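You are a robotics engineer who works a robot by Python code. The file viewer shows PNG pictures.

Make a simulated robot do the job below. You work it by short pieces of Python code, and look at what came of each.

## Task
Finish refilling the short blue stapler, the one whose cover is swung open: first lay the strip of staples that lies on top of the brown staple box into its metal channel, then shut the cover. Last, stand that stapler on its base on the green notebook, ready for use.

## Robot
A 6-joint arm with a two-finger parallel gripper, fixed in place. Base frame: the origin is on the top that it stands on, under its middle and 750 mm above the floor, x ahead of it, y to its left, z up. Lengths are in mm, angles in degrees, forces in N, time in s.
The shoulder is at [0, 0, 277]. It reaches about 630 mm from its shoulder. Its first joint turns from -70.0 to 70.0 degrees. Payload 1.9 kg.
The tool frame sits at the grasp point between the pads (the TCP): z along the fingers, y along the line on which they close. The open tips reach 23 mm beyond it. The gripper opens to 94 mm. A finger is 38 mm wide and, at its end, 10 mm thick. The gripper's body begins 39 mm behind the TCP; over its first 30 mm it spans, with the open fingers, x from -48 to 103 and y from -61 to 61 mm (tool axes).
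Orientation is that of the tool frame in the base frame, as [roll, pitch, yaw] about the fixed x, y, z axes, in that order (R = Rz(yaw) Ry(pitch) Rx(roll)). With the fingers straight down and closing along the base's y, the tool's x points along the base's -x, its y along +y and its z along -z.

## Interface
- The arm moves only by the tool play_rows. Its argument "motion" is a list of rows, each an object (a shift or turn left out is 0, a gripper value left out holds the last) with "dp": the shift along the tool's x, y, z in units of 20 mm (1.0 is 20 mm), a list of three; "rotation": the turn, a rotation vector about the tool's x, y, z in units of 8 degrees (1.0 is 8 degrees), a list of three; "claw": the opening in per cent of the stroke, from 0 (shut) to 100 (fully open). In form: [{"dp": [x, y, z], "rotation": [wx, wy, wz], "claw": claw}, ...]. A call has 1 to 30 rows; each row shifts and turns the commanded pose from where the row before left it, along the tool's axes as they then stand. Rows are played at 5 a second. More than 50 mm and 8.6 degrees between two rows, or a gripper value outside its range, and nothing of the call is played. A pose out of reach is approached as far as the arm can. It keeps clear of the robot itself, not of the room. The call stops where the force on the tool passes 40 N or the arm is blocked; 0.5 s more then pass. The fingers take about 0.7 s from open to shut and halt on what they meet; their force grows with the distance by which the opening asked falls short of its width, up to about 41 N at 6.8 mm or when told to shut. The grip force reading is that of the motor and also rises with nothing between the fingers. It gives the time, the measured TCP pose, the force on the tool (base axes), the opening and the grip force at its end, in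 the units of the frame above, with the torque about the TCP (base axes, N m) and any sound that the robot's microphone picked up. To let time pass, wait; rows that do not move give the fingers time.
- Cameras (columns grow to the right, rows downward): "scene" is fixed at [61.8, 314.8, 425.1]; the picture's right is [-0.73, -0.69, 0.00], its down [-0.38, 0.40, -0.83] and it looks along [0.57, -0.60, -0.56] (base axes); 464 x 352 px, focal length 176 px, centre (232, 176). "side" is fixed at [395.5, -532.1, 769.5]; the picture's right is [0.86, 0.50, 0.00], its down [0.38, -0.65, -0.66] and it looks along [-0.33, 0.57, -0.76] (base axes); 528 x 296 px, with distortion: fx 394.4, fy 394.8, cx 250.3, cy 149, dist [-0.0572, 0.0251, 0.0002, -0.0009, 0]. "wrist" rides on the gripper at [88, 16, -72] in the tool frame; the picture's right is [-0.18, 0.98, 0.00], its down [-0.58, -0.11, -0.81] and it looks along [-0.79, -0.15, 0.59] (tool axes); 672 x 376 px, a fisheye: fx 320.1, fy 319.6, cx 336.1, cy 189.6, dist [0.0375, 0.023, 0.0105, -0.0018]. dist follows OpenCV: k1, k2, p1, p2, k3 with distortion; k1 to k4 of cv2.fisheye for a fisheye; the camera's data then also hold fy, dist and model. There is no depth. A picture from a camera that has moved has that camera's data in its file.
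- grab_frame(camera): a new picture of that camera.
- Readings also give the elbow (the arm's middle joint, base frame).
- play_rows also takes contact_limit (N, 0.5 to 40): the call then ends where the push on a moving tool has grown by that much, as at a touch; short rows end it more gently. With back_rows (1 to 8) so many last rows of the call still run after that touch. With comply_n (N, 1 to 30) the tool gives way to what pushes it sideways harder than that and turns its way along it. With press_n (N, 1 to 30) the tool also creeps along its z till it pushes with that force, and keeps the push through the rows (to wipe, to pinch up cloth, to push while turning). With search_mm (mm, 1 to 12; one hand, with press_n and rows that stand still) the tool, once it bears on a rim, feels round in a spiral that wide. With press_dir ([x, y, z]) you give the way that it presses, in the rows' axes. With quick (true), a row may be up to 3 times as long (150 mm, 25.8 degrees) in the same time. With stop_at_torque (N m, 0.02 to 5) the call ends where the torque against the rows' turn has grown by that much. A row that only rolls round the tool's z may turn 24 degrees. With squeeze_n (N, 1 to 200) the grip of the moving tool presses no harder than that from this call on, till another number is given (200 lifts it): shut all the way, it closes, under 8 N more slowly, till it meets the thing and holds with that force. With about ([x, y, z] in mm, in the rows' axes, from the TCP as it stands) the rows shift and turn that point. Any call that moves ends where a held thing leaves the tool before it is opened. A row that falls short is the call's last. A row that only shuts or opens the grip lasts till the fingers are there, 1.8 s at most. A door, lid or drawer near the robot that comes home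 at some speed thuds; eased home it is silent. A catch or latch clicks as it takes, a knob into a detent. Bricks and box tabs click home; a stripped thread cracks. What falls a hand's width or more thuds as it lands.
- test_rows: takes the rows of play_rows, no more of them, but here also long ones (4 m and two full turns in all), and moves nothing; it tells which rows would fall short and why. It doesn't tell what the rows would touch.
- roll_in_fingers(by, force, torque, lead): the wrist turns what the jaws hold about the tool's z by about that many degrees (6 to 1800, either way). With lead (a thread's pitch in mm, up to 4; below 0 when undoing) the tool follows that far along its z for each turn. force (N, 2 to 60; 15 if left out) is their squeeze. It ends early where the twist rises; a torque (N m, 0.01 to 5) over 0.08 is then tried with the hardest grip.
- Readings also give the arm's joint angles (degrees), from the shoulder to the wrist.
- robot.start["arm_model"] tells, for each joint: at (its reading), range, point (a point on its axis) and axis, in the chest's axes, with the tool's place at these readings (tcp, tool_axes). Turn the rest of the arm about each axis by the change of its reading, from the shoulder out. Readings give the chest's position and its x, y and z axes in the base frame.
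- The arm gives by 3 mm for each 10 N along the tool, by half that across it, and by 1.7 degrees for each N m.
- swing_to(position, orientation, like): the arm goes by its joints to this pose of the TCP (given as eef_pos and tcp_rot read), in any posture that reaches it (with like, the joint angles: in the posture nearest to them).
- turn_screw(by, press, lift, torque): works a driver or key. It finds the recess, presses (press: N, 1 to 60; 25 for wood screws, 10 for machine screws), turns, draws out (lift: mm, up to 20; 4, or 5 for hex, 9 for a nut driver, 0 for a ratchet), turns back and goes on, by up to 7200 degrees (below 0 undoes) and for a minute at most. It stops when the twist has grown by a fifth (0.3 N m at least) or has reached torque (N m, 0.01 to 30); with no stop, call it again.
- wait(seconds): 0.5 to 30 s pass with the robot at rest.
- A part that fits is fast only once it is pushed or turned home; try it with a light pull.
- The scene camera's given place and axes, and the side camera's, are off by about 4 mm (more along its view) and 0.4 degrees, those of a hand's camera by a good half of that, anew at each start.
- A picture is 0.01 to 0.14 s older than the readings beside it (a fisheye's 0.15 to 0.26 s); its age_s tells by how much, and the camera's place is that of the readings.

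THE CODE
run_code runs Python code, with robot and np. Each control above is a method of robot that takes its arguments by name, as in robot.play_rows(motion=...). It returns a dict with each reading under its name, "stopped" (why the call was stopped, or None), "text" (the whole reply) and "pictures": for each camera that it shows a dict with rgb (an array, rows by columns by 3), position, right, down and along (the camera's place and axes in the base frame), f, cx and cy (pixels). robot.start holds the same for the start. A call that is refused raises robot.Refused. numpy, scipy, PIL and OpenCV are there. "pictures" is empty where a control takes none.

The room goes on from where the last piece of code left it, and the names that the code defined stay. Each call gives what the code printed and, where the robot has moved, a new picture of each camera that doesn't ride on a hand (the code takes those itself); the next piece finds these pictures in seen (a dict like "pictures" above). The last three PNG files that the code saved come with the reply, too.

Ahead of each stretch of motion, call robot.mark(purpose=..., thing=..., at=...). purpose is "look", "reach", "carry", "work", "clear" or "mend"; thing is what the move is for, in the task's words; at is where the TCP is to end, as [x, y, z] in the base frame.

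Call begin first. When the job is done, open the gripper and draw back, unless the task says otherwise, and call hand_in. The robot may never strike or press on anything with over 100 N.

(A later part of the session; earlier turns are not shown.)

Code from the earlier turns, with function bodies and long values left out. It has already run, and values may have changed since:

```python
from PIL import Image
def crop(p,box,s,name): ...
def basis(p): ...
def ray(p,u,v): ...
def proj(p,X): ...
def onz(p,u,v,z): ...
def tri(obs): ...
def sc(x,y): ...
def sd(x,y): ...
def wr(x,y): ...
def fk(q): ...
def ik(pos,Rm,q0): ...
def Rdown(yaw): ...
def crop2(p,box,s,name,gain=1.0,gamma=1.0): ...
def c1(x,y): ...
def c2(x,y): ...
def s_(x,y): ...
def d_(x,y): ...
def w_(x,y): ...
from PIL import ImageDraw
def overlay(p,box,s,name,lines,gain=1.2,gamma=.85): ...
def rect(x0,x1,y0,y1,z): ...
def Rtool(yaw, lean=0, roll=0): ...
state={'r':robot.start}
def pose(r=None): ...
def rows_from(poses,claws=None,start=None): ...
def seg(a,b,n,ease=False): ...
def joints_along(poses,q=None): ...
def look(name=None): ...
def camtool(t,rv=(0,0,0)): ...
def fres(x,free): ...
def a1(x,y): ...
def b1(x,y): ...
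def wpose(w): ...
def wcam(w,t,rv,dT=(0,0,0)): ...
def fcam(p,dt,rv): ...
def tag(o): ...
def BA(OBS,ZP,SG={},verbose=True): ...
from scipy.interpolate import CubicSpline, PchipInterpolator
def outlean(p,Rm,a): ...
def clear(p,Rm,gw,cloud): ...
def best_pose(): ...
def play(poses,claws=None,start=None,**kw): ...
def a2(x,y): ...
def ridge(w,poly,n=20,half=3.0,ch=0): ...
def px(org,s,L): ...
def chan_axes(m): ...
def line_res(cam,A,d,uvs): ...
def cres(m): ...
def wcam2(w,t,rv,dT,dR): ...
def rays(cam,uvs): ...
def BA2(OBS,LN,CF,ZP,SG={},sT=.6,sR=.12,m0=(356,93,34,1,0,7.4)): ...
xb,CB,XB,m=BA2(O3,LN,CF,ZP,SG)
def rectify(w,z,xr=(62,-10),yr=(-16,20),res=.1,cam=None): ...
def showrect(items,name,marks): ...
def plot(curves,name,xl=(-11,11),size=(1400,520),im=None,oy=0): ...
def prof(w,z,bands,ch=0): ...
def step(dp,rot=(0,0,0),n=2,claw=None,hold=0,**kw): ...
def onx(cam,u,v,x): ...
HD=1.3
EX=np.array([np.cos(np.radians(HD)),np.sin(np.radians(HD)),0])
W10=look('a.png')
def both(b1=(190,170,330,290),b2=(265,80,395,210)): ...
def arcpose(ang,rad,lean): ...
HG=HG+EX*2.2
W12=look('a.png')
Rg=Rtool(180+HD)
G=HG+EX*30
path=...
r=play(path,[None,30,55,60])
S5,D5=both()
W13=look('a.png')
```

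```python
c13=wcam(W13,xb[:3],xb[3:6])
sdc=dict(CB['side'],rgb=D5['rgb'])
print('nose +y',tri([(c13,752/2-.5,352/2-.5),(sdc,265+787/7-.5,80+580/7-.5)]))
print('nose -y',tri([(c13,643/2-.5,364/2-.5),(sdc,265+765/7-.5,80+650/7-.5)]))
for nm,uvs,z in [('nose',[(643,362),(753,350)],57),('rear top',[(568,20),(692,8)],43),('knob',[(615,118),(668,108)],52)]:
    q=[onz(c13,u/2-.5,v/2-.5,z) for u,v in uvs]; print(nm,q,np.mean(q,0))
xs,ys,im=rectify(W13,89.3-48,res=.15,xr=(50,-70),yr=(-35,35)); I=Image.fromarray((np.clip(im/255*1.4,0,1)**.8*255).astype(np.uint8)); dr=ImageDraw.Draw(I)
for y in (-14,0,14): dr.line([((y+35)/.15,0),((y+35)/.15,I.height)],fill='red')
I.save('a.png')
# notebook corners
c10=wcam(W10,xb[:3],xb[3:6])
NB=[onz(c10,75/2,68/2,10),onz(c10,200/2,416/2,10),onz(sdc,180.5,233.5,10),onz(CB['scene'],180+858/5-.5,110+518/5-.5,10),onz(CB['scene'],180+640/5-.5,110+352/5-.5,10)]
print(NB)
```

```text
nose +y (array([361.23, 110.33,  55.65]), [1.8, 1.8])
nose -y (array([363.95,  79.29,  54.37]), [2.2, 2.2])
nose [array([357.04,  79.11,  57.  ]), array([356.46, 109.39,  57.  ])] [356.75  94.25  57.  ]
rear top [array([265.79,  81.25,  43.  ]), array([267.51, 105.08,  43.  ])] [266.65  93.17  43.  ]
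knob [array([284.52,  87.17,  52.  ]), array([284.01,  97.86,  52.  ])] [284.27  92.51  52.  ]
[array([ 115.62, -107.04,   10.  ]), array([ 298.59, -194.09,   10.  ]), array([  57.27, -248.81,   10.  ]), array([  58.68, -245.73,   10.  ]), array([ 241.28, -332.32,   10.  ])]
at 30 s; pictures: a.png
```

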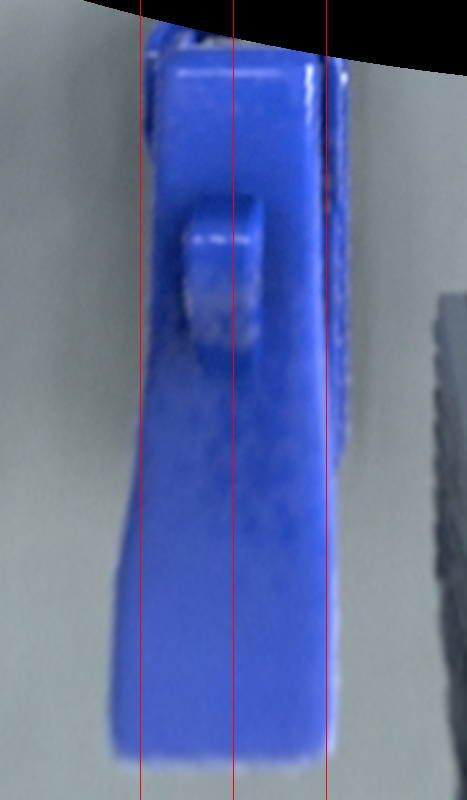

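```python
st=best_pose()
goal=np.array([307.5,st[0][1]+0.1,26.5]); Rg=Rtool(181.6)
path=seg(st,(goal,Rg),5,True)
r=play(path,[None,None,55,52,50],start=st)
r=robot.play_rows(motion=[{'claw':0},{}],squeeze_n=18); state['r']=r; print(r['text'])
S6,D6=both()
W14=look('a.png'); print(wpose(W14)[0], fk(r['joint angles'])[0])
```

```text
clock: 31.5
eef_pos: [306.4, 91.3, 26.2]
tcp_rot: [-180.0, 0.2, -178.3]
force: [-0.3, 0.5, -0.4]
torque: [-0.05, 0.03, 0.0]
gripper_width: 47.7
grip_force: 0.1
joint angles: [-16.6, 61.3, 0.0, 101.9, -4.8, 19.3, 10.0]
elbow: [228.6, 67.4, 383.2]
joints allow a turn about the tool's z of: [160.0, -180.0]
chest position: [-0.4, -0.3, 276.1]
chest axes: [[1.0, 0.0, 0.0], [0.0, 1.0, 0.0], [0.0, 0.0, 1.0]]
clock: 32.9
eef_pos: [306.8, 91.2, 25.9]
tcp_rot: [179.9, -0.3, -178.4]
force: [-0.5, 0.3, -0.2]
mean force: [-0.19, 0.06, 0.21]
torque: [-0.03, -0.02, 0.01]
gripper_width: 35.6
grip_force: 15.8
joint angles: [-16.5, 61.5, 0.0, 101.3, -4.7, 20.2, 9.4]
elbow: [227.1, 69.2, 379.4]
joints allow a turn about the tool's z of: [160.0, -180.0]
chest position: [-0.4, -0.3, 276.1]
chest axes: [[1.0, 0.0, 0.0], [0.0, 1.0, 0.0], [0.0, 0.0, 1.0]]
[306.1   91.84  24.9 ] [307.03  91.31  25.31]
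at 33 s; pictures: scene, side, b.png, c.png, a.png
```

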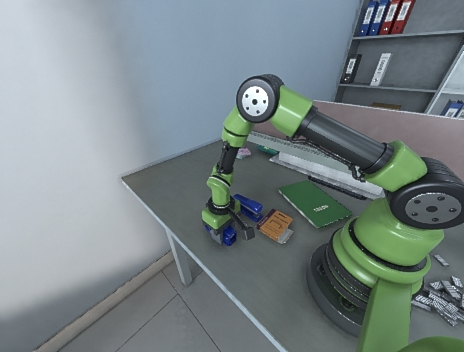

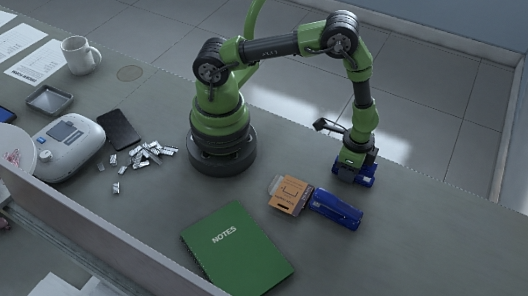

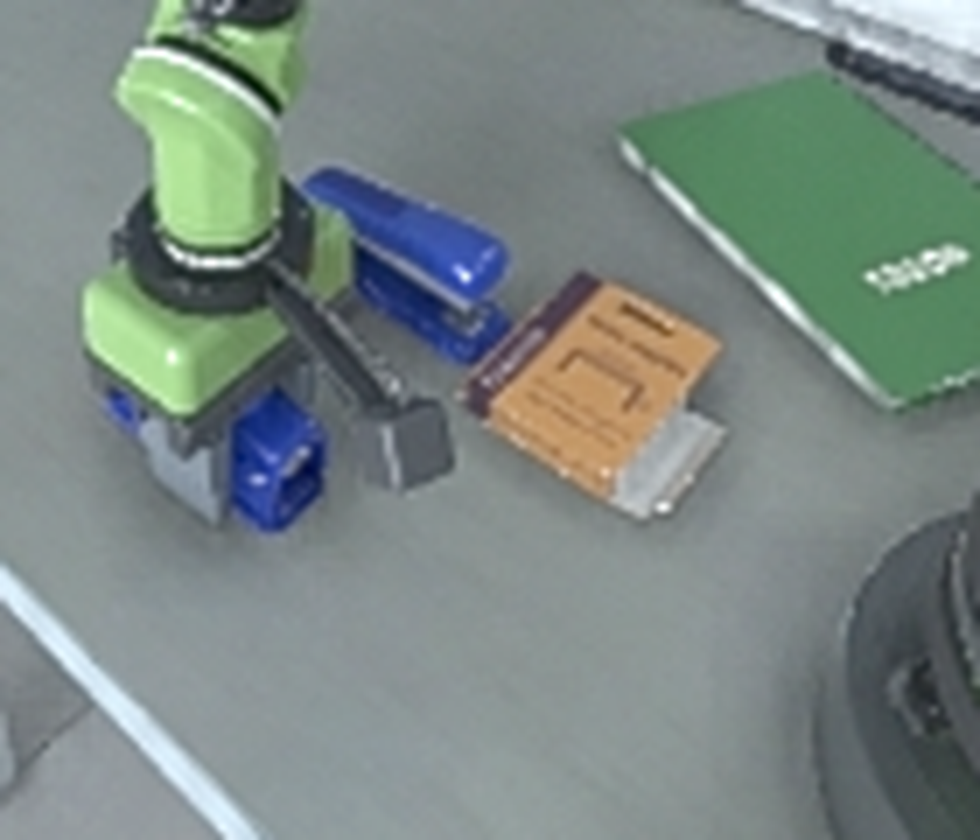

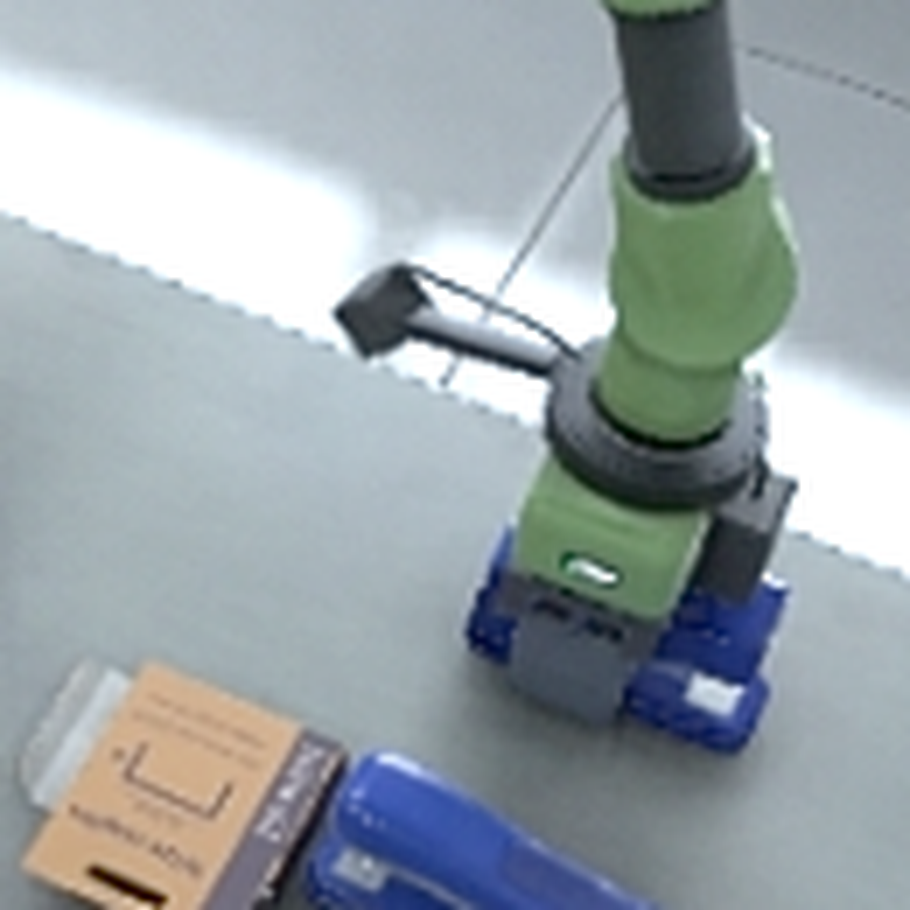

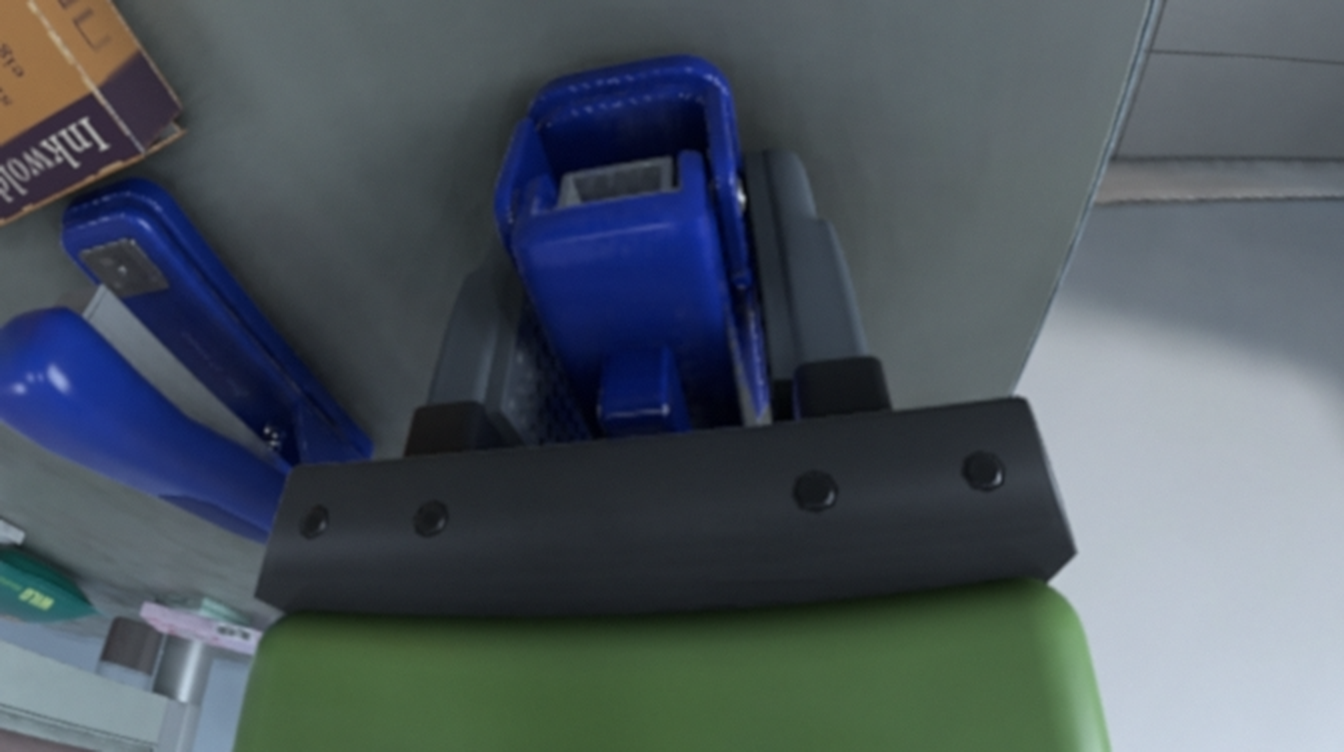

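```python
st=best_pose(); x0,y0,z0=st[0]
key=np.array([[x0,y0,z0,181.6],[x0,y0,40,181.6],[x0-1,y0-4,78,181],[298,55,114,178],[278,-20,122,171],[236,-120,112,162],[190,-195,82,156],[173,-217,56,154.5],[172,-218.6,44,154.5]])
tt=np.array([0,1,2.5,4.5,7,10,13,15,16.0]); f=PchipInterpolator(tt,key)
path=[]
for t in np.arange(1,17):
    x,y,z,yw=f(t); path.append((np.array([x,y,z]),Rtool(yw)))
joints_along(path)
rows=rows_from(path,start=st); t_=robot.test_rows(motion=rows)['text']; print(t_, max(np.linalg.norm(a['dp'])*20 for a in rows))
if 'every row' in t_:
    robot.mark(purpose='carry',thing='short blue stapler',at=[172,-218.6,35.5])
    r=play(path,start=st)
    S7,D7=both((250,130,390,250),(170,150,320,296))
    W15=look('a.png'); print(wpose(W15)[0], fk(r['joint angles'])[0])
```

```text
[306.45  91.52  40.  ] [-16.62  58.42   0.   102.99  -5.41  21.49   9.59] 0.0
[305.95  89.54  65.46] [-16.31  53.3    0.   104.93  -6.37  25.19   8.63] 0.0
[304.45  83.15  89.07] [-15.27  48.41   0.   106.87  -7.26  28.62   7.45] 0.0
[300.47  65.53 108.8 ] [-12.3   43.73   0.   109.85  -7.78  30.58   5.55] 0.0
[295.12  43.05 116.62] [ -8.29  41.13   0.   112.93  -7.64  30.04   3.75] 0.0
[287.47  12.74 120.52] [ -2.53  39.11   0.   116.31  -7.22  28.45   1.25] 0.0
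[278. -20. 122.] [  4.12  37.76   0.   119.17  -6.76  26.69  -1.9 ] 0.0
[265.88 -53.59 120.52] [ 11.4   37.22   0.   121.54  -6.21  24.57  -5.55] 0.0
[251.15 -88.38 116.81] [ 19.4   37.46   0.   123.13  -5.66  22.45  -9.84] 0.0
[ 236. -120.  112.] [ 26.96  38.34   0.   123.61  -5.25  20.87 -14.24] 0.0
[ 219.95 -148.83  104.53] [ 34.1   40.03   0.   123.34  -4.82  19.21 -18.56] 0.0
[ 203.44 -175.29   93.73] [ 40.76  42.66   0.   122.29  -4.36  17.39 -22.65] 0.0
[ 190. -195.   82.] [ 45.76  45.54   0.   120.83  -3.94  15.74 -25.73] 0.0
[ 179.23 -209.08   69.26] [ 49.41  48.58   0.   119.35  -3.47  13.93 -27.92] 0.0
[ 173. -217.   56.] [ 51.45  51.64   0.   117.97  -2.98  11.99 -28.99] 0.0
[ 172.  -218.6   44. ] [ 51.82  54.33   0.   116.96  -2.48  10.05 -28.87] 0.0
every row is in reach 37.96161619643624
clock: 36.6
eef_pos: [171.8, -219.4, 44.1]
tcp_rot: [179.9, 0.1, 154.7]
force: [0.1, 0.1, -1.3]
torque: [0.02, 0.04, 0.01]
gripper_width: 35.6
grip_force: 15.5
joint angles: [51.9, 54.3, 0.0, 116.8, -1.8, 10.3, -29.9]
elbow: [139.7, -173.1, 405.6]
joints allow a turn about the tool's z of: [200.0, -140.0]
chest position: [-0.4, -0.3, 276.1]
chest axes: [[1.0, 0.0, 0.0], [0.0, 1.0, 0.0], [0.0, 0.0, 1.0]]
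[ 170.82 -218.81   44.86] [ 172.27 -219.06   44.29]
at 37 s; pictures: scene, side, b.png, c.png, a.png
```

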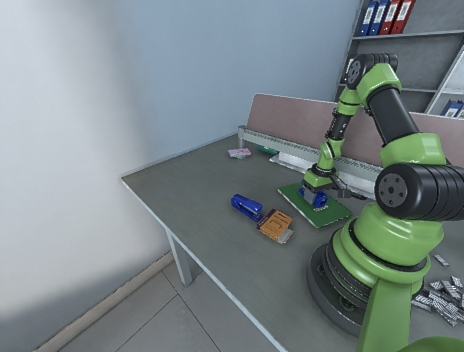

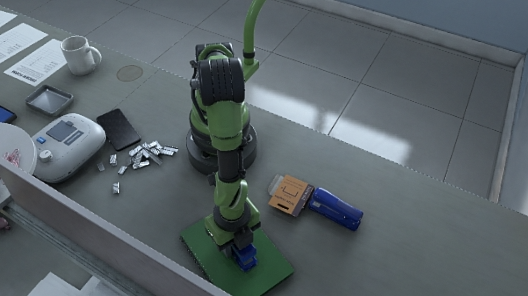

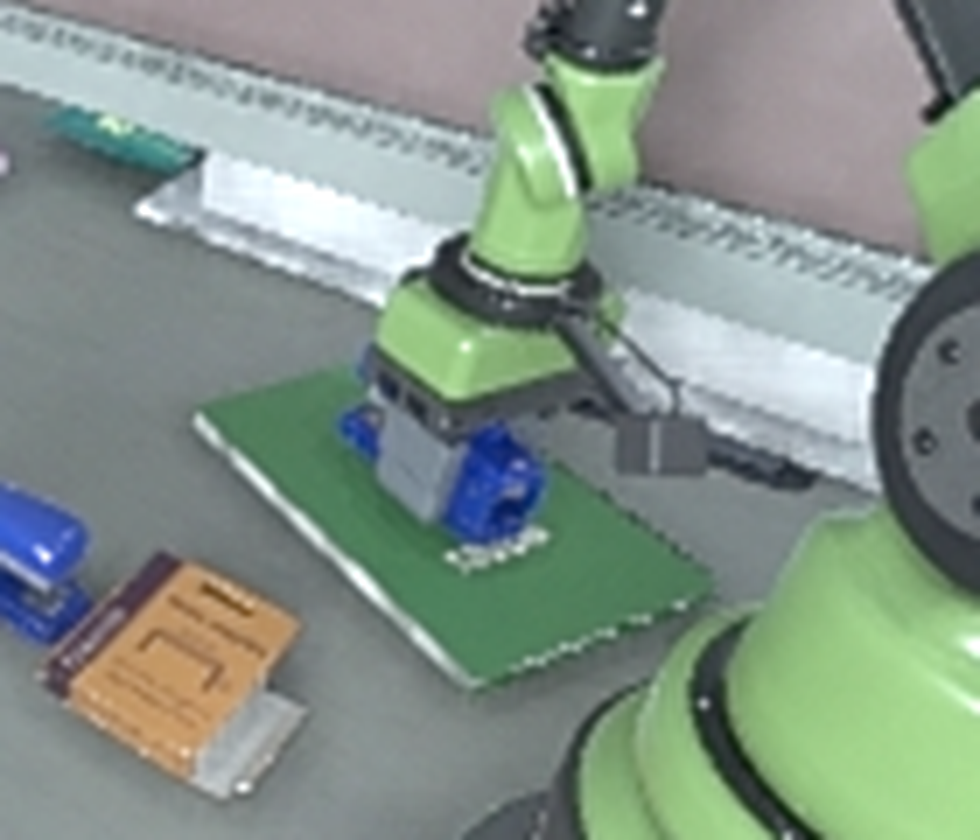

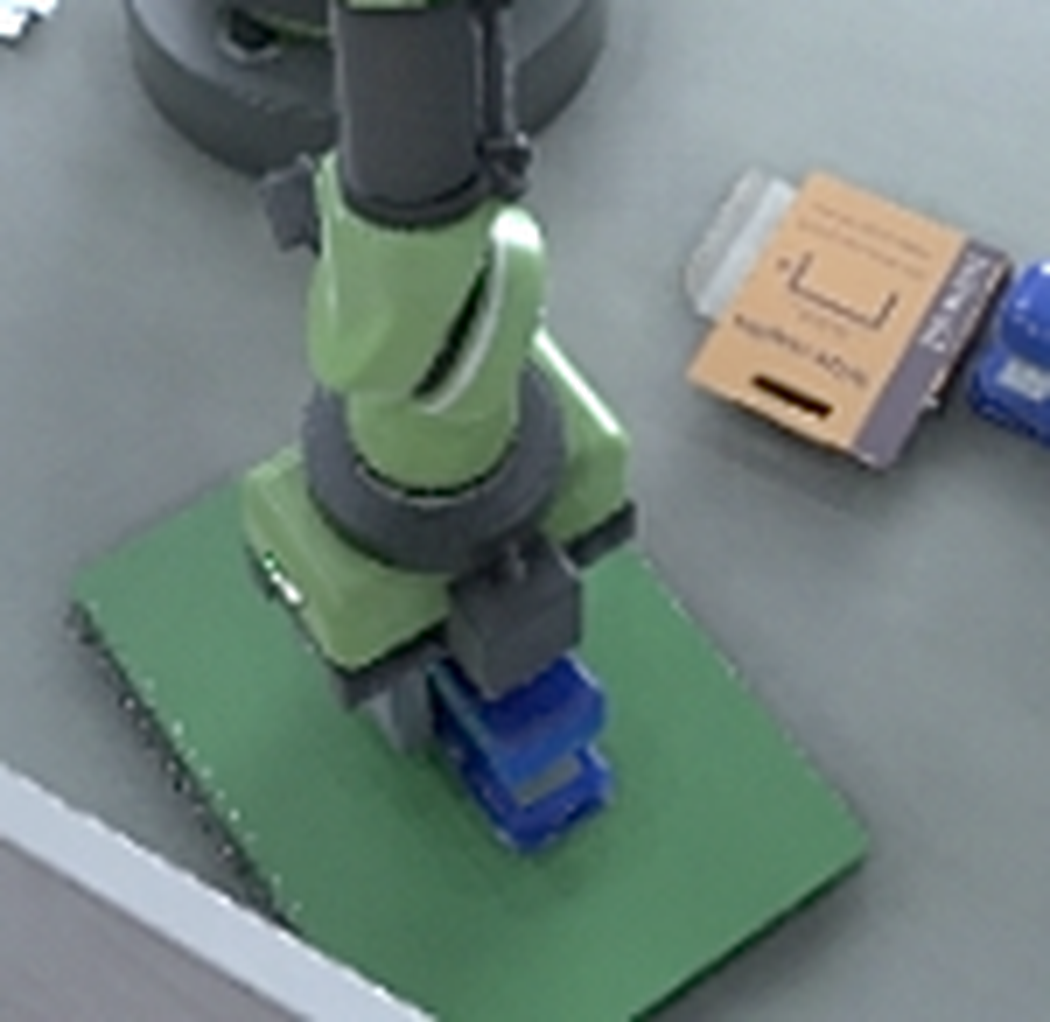

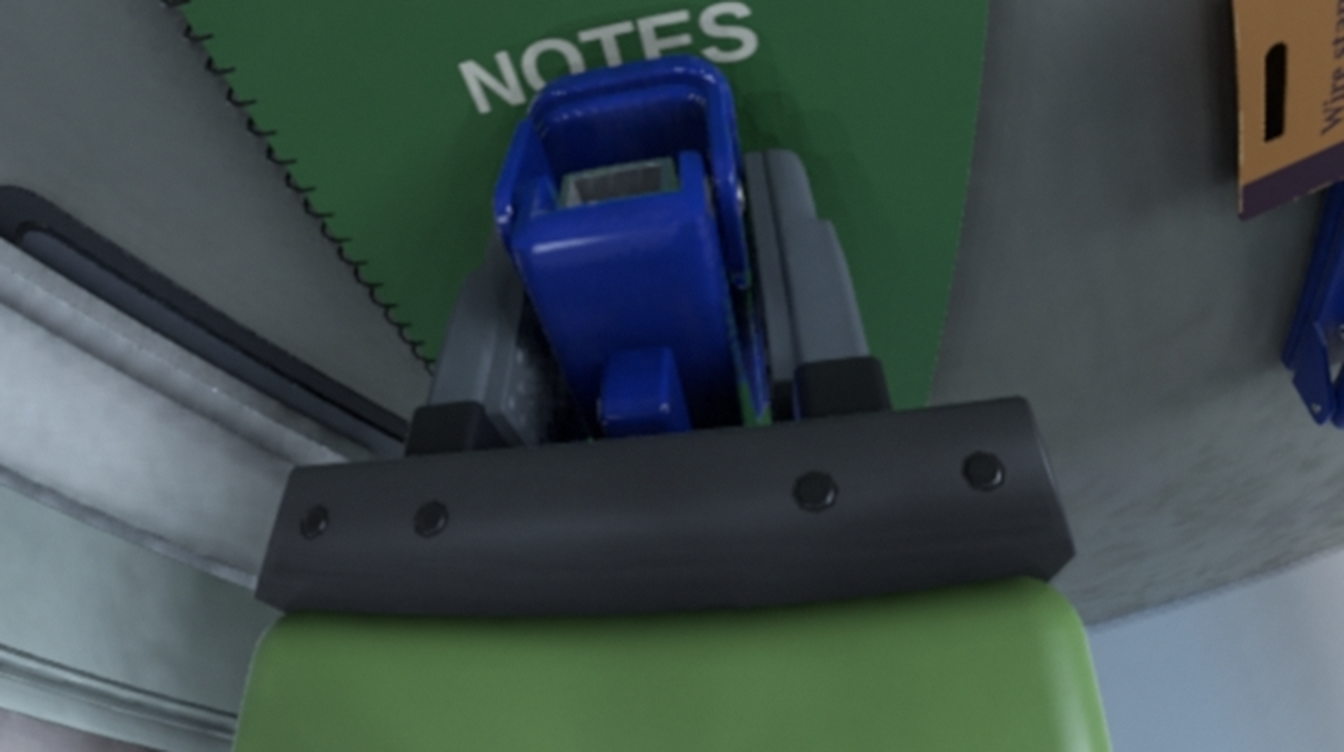

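```python
r=step((0,0,14),n=8,contact_limit=2.5)
print(fk(r['joint angles'])[0])
```

```text
clock: 38.2
eef_pos: [171.8, -218.7, 38.7]
tcp_rot: [179.9, 0.0, 154.7]
force: [-0.3, 0.1, 0.5]
torque: [0.02, 0.06, -0.03]
gripper_width: 35.6
grip_force: 16.2
joint angles: [51.9, 55.6, 0.0, 116.4, -1.9, 9.5, -29.4]
elbow: [141.1, -177.7, 405.5]
joints allow a turn about the tool's z of: [200.0, -140.0]
chest position: [-0.4, -0.3, 276.1]
chest axes: [[1.0, 0.0, 0.0], [0.0, 1.0, 0.0], [0.0, 0.0, 1.0]]
stopped in row 5: the force on the tool changed by as much as was asked; the commanded pose now lies on the row's line, as far along as the tool got
[ 171.66 -218.53   38.34]
at 38 s; pictures: scene, side
```

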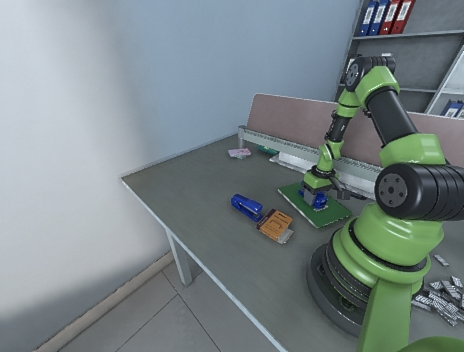

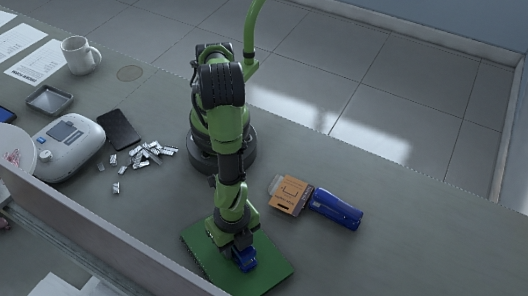

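```python
robot.mark(purpose='clear',thing='short blue stapler',at=[200,-150,175])
st=best_pose(); p0,Ra=st
path=[(p0,Ra),(p0,Ra),(p0,Ra),(p0+[0,0,14],Ra),(p0+[0,0,42],Ra),(p0+[1,3,74],Ra),(p0+[8,20,104],Ra),(p0+[19,46,126],Ra),(p0+[28,68,136],Ra)]
r=play(path,[60,65,70,85,100,100,100,100,100],start=st)
S8,D8=both((250,130,390,250),(170,170,310,296))
W16=look('a.png')
```

```text
clock: 40.9
eef_pos: [200.5, -150.9, 174.4]
tcp_rot: [-180.0, 0.1, 154.7]
force: [0.1, 0.6, 0.8]
torque: [-0.02, 0.0, -0.03]
gripper_width: 93.5
grip_force: 0.1
joint angles: [37.0, 23.8, 0.0, 125.3, -9.2, 35.9, -20.8]
elbow: [102.0, -78.2, 503.5]
joints allow a turn about the tool's z of: [190.0, -150.0]
chest position: [-0.4, -0.3, 276.1]
chest axes: [[1.0, 0.0, 0.0], [0.0, 1.0, 0.0], [0.0, 0.0, 1.0]]
at 41 s; pictures: scene, side, b.png, c.png, a.png
```

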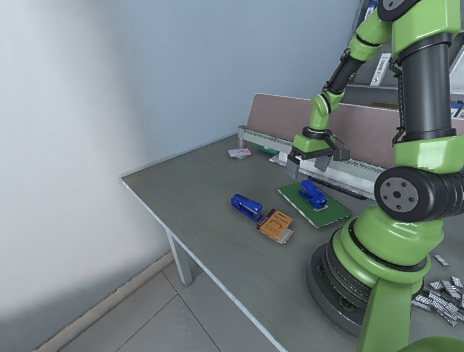

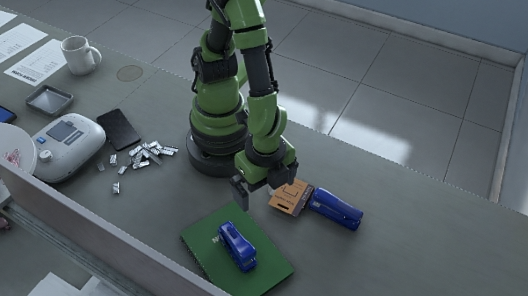

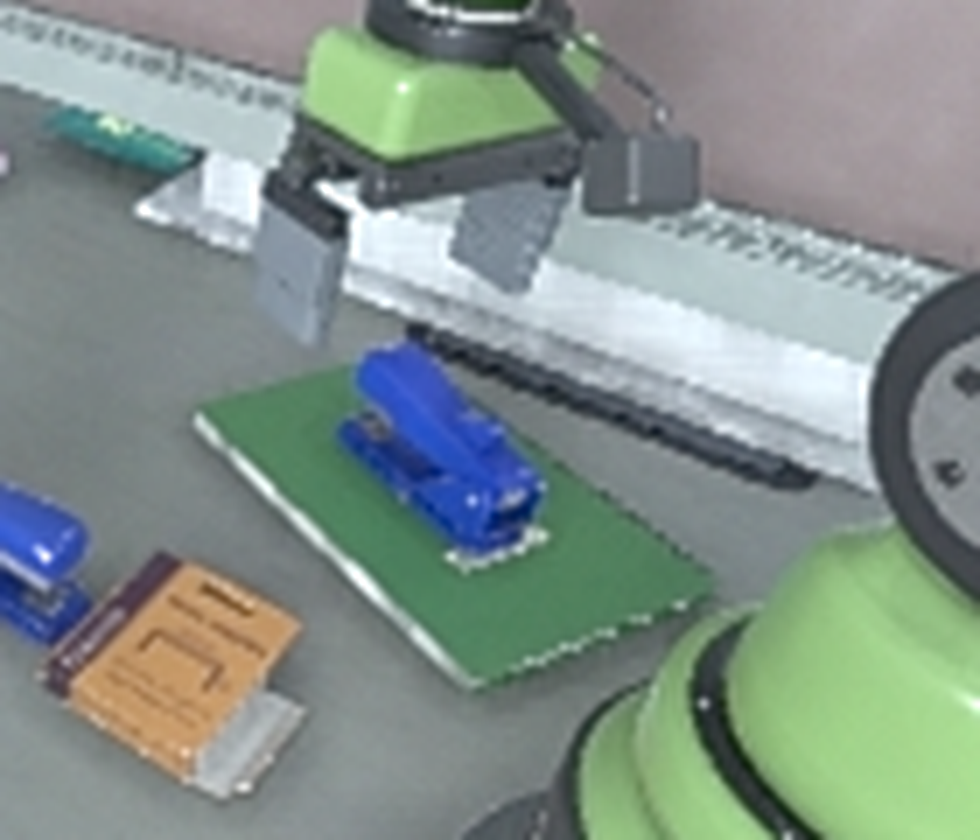

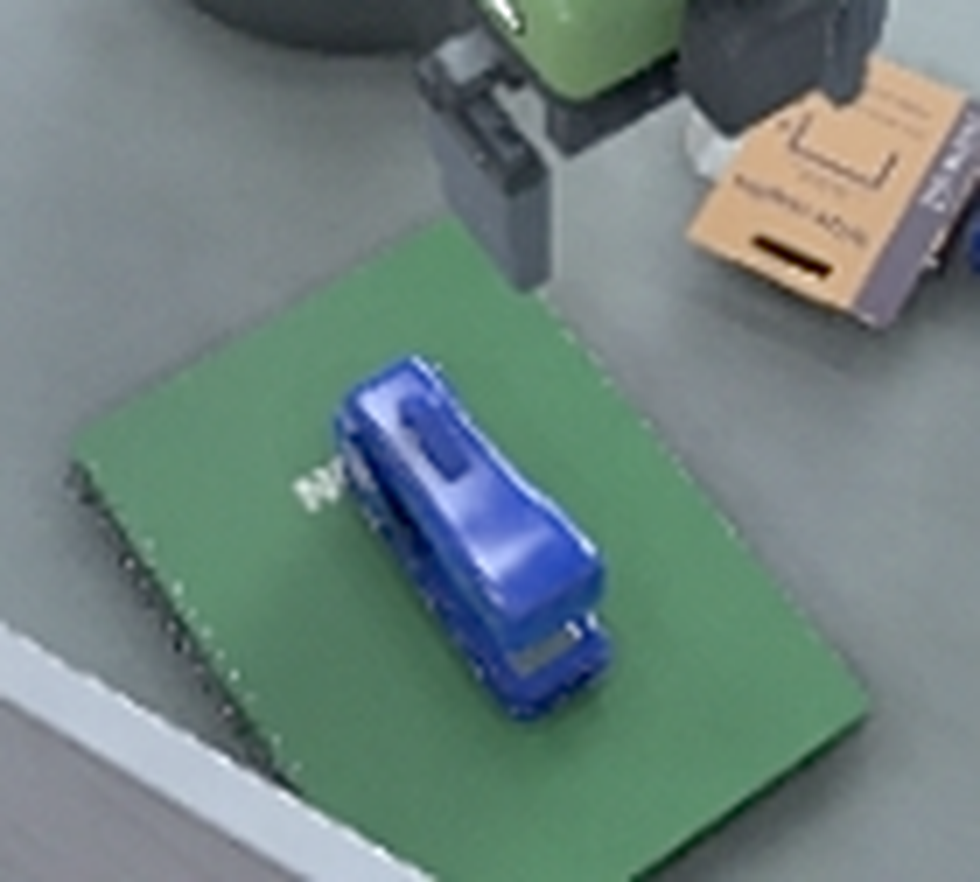

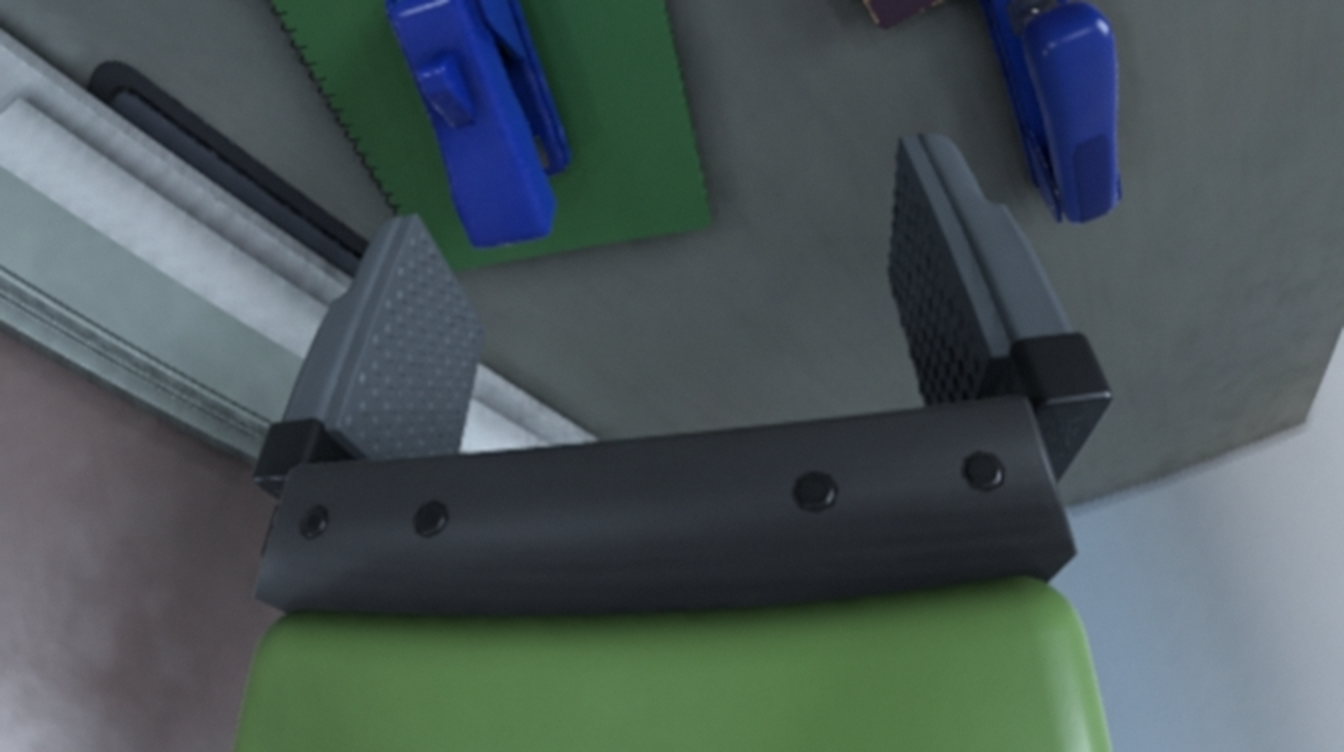

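Request:
hand_in()

```text
Handed in.
```

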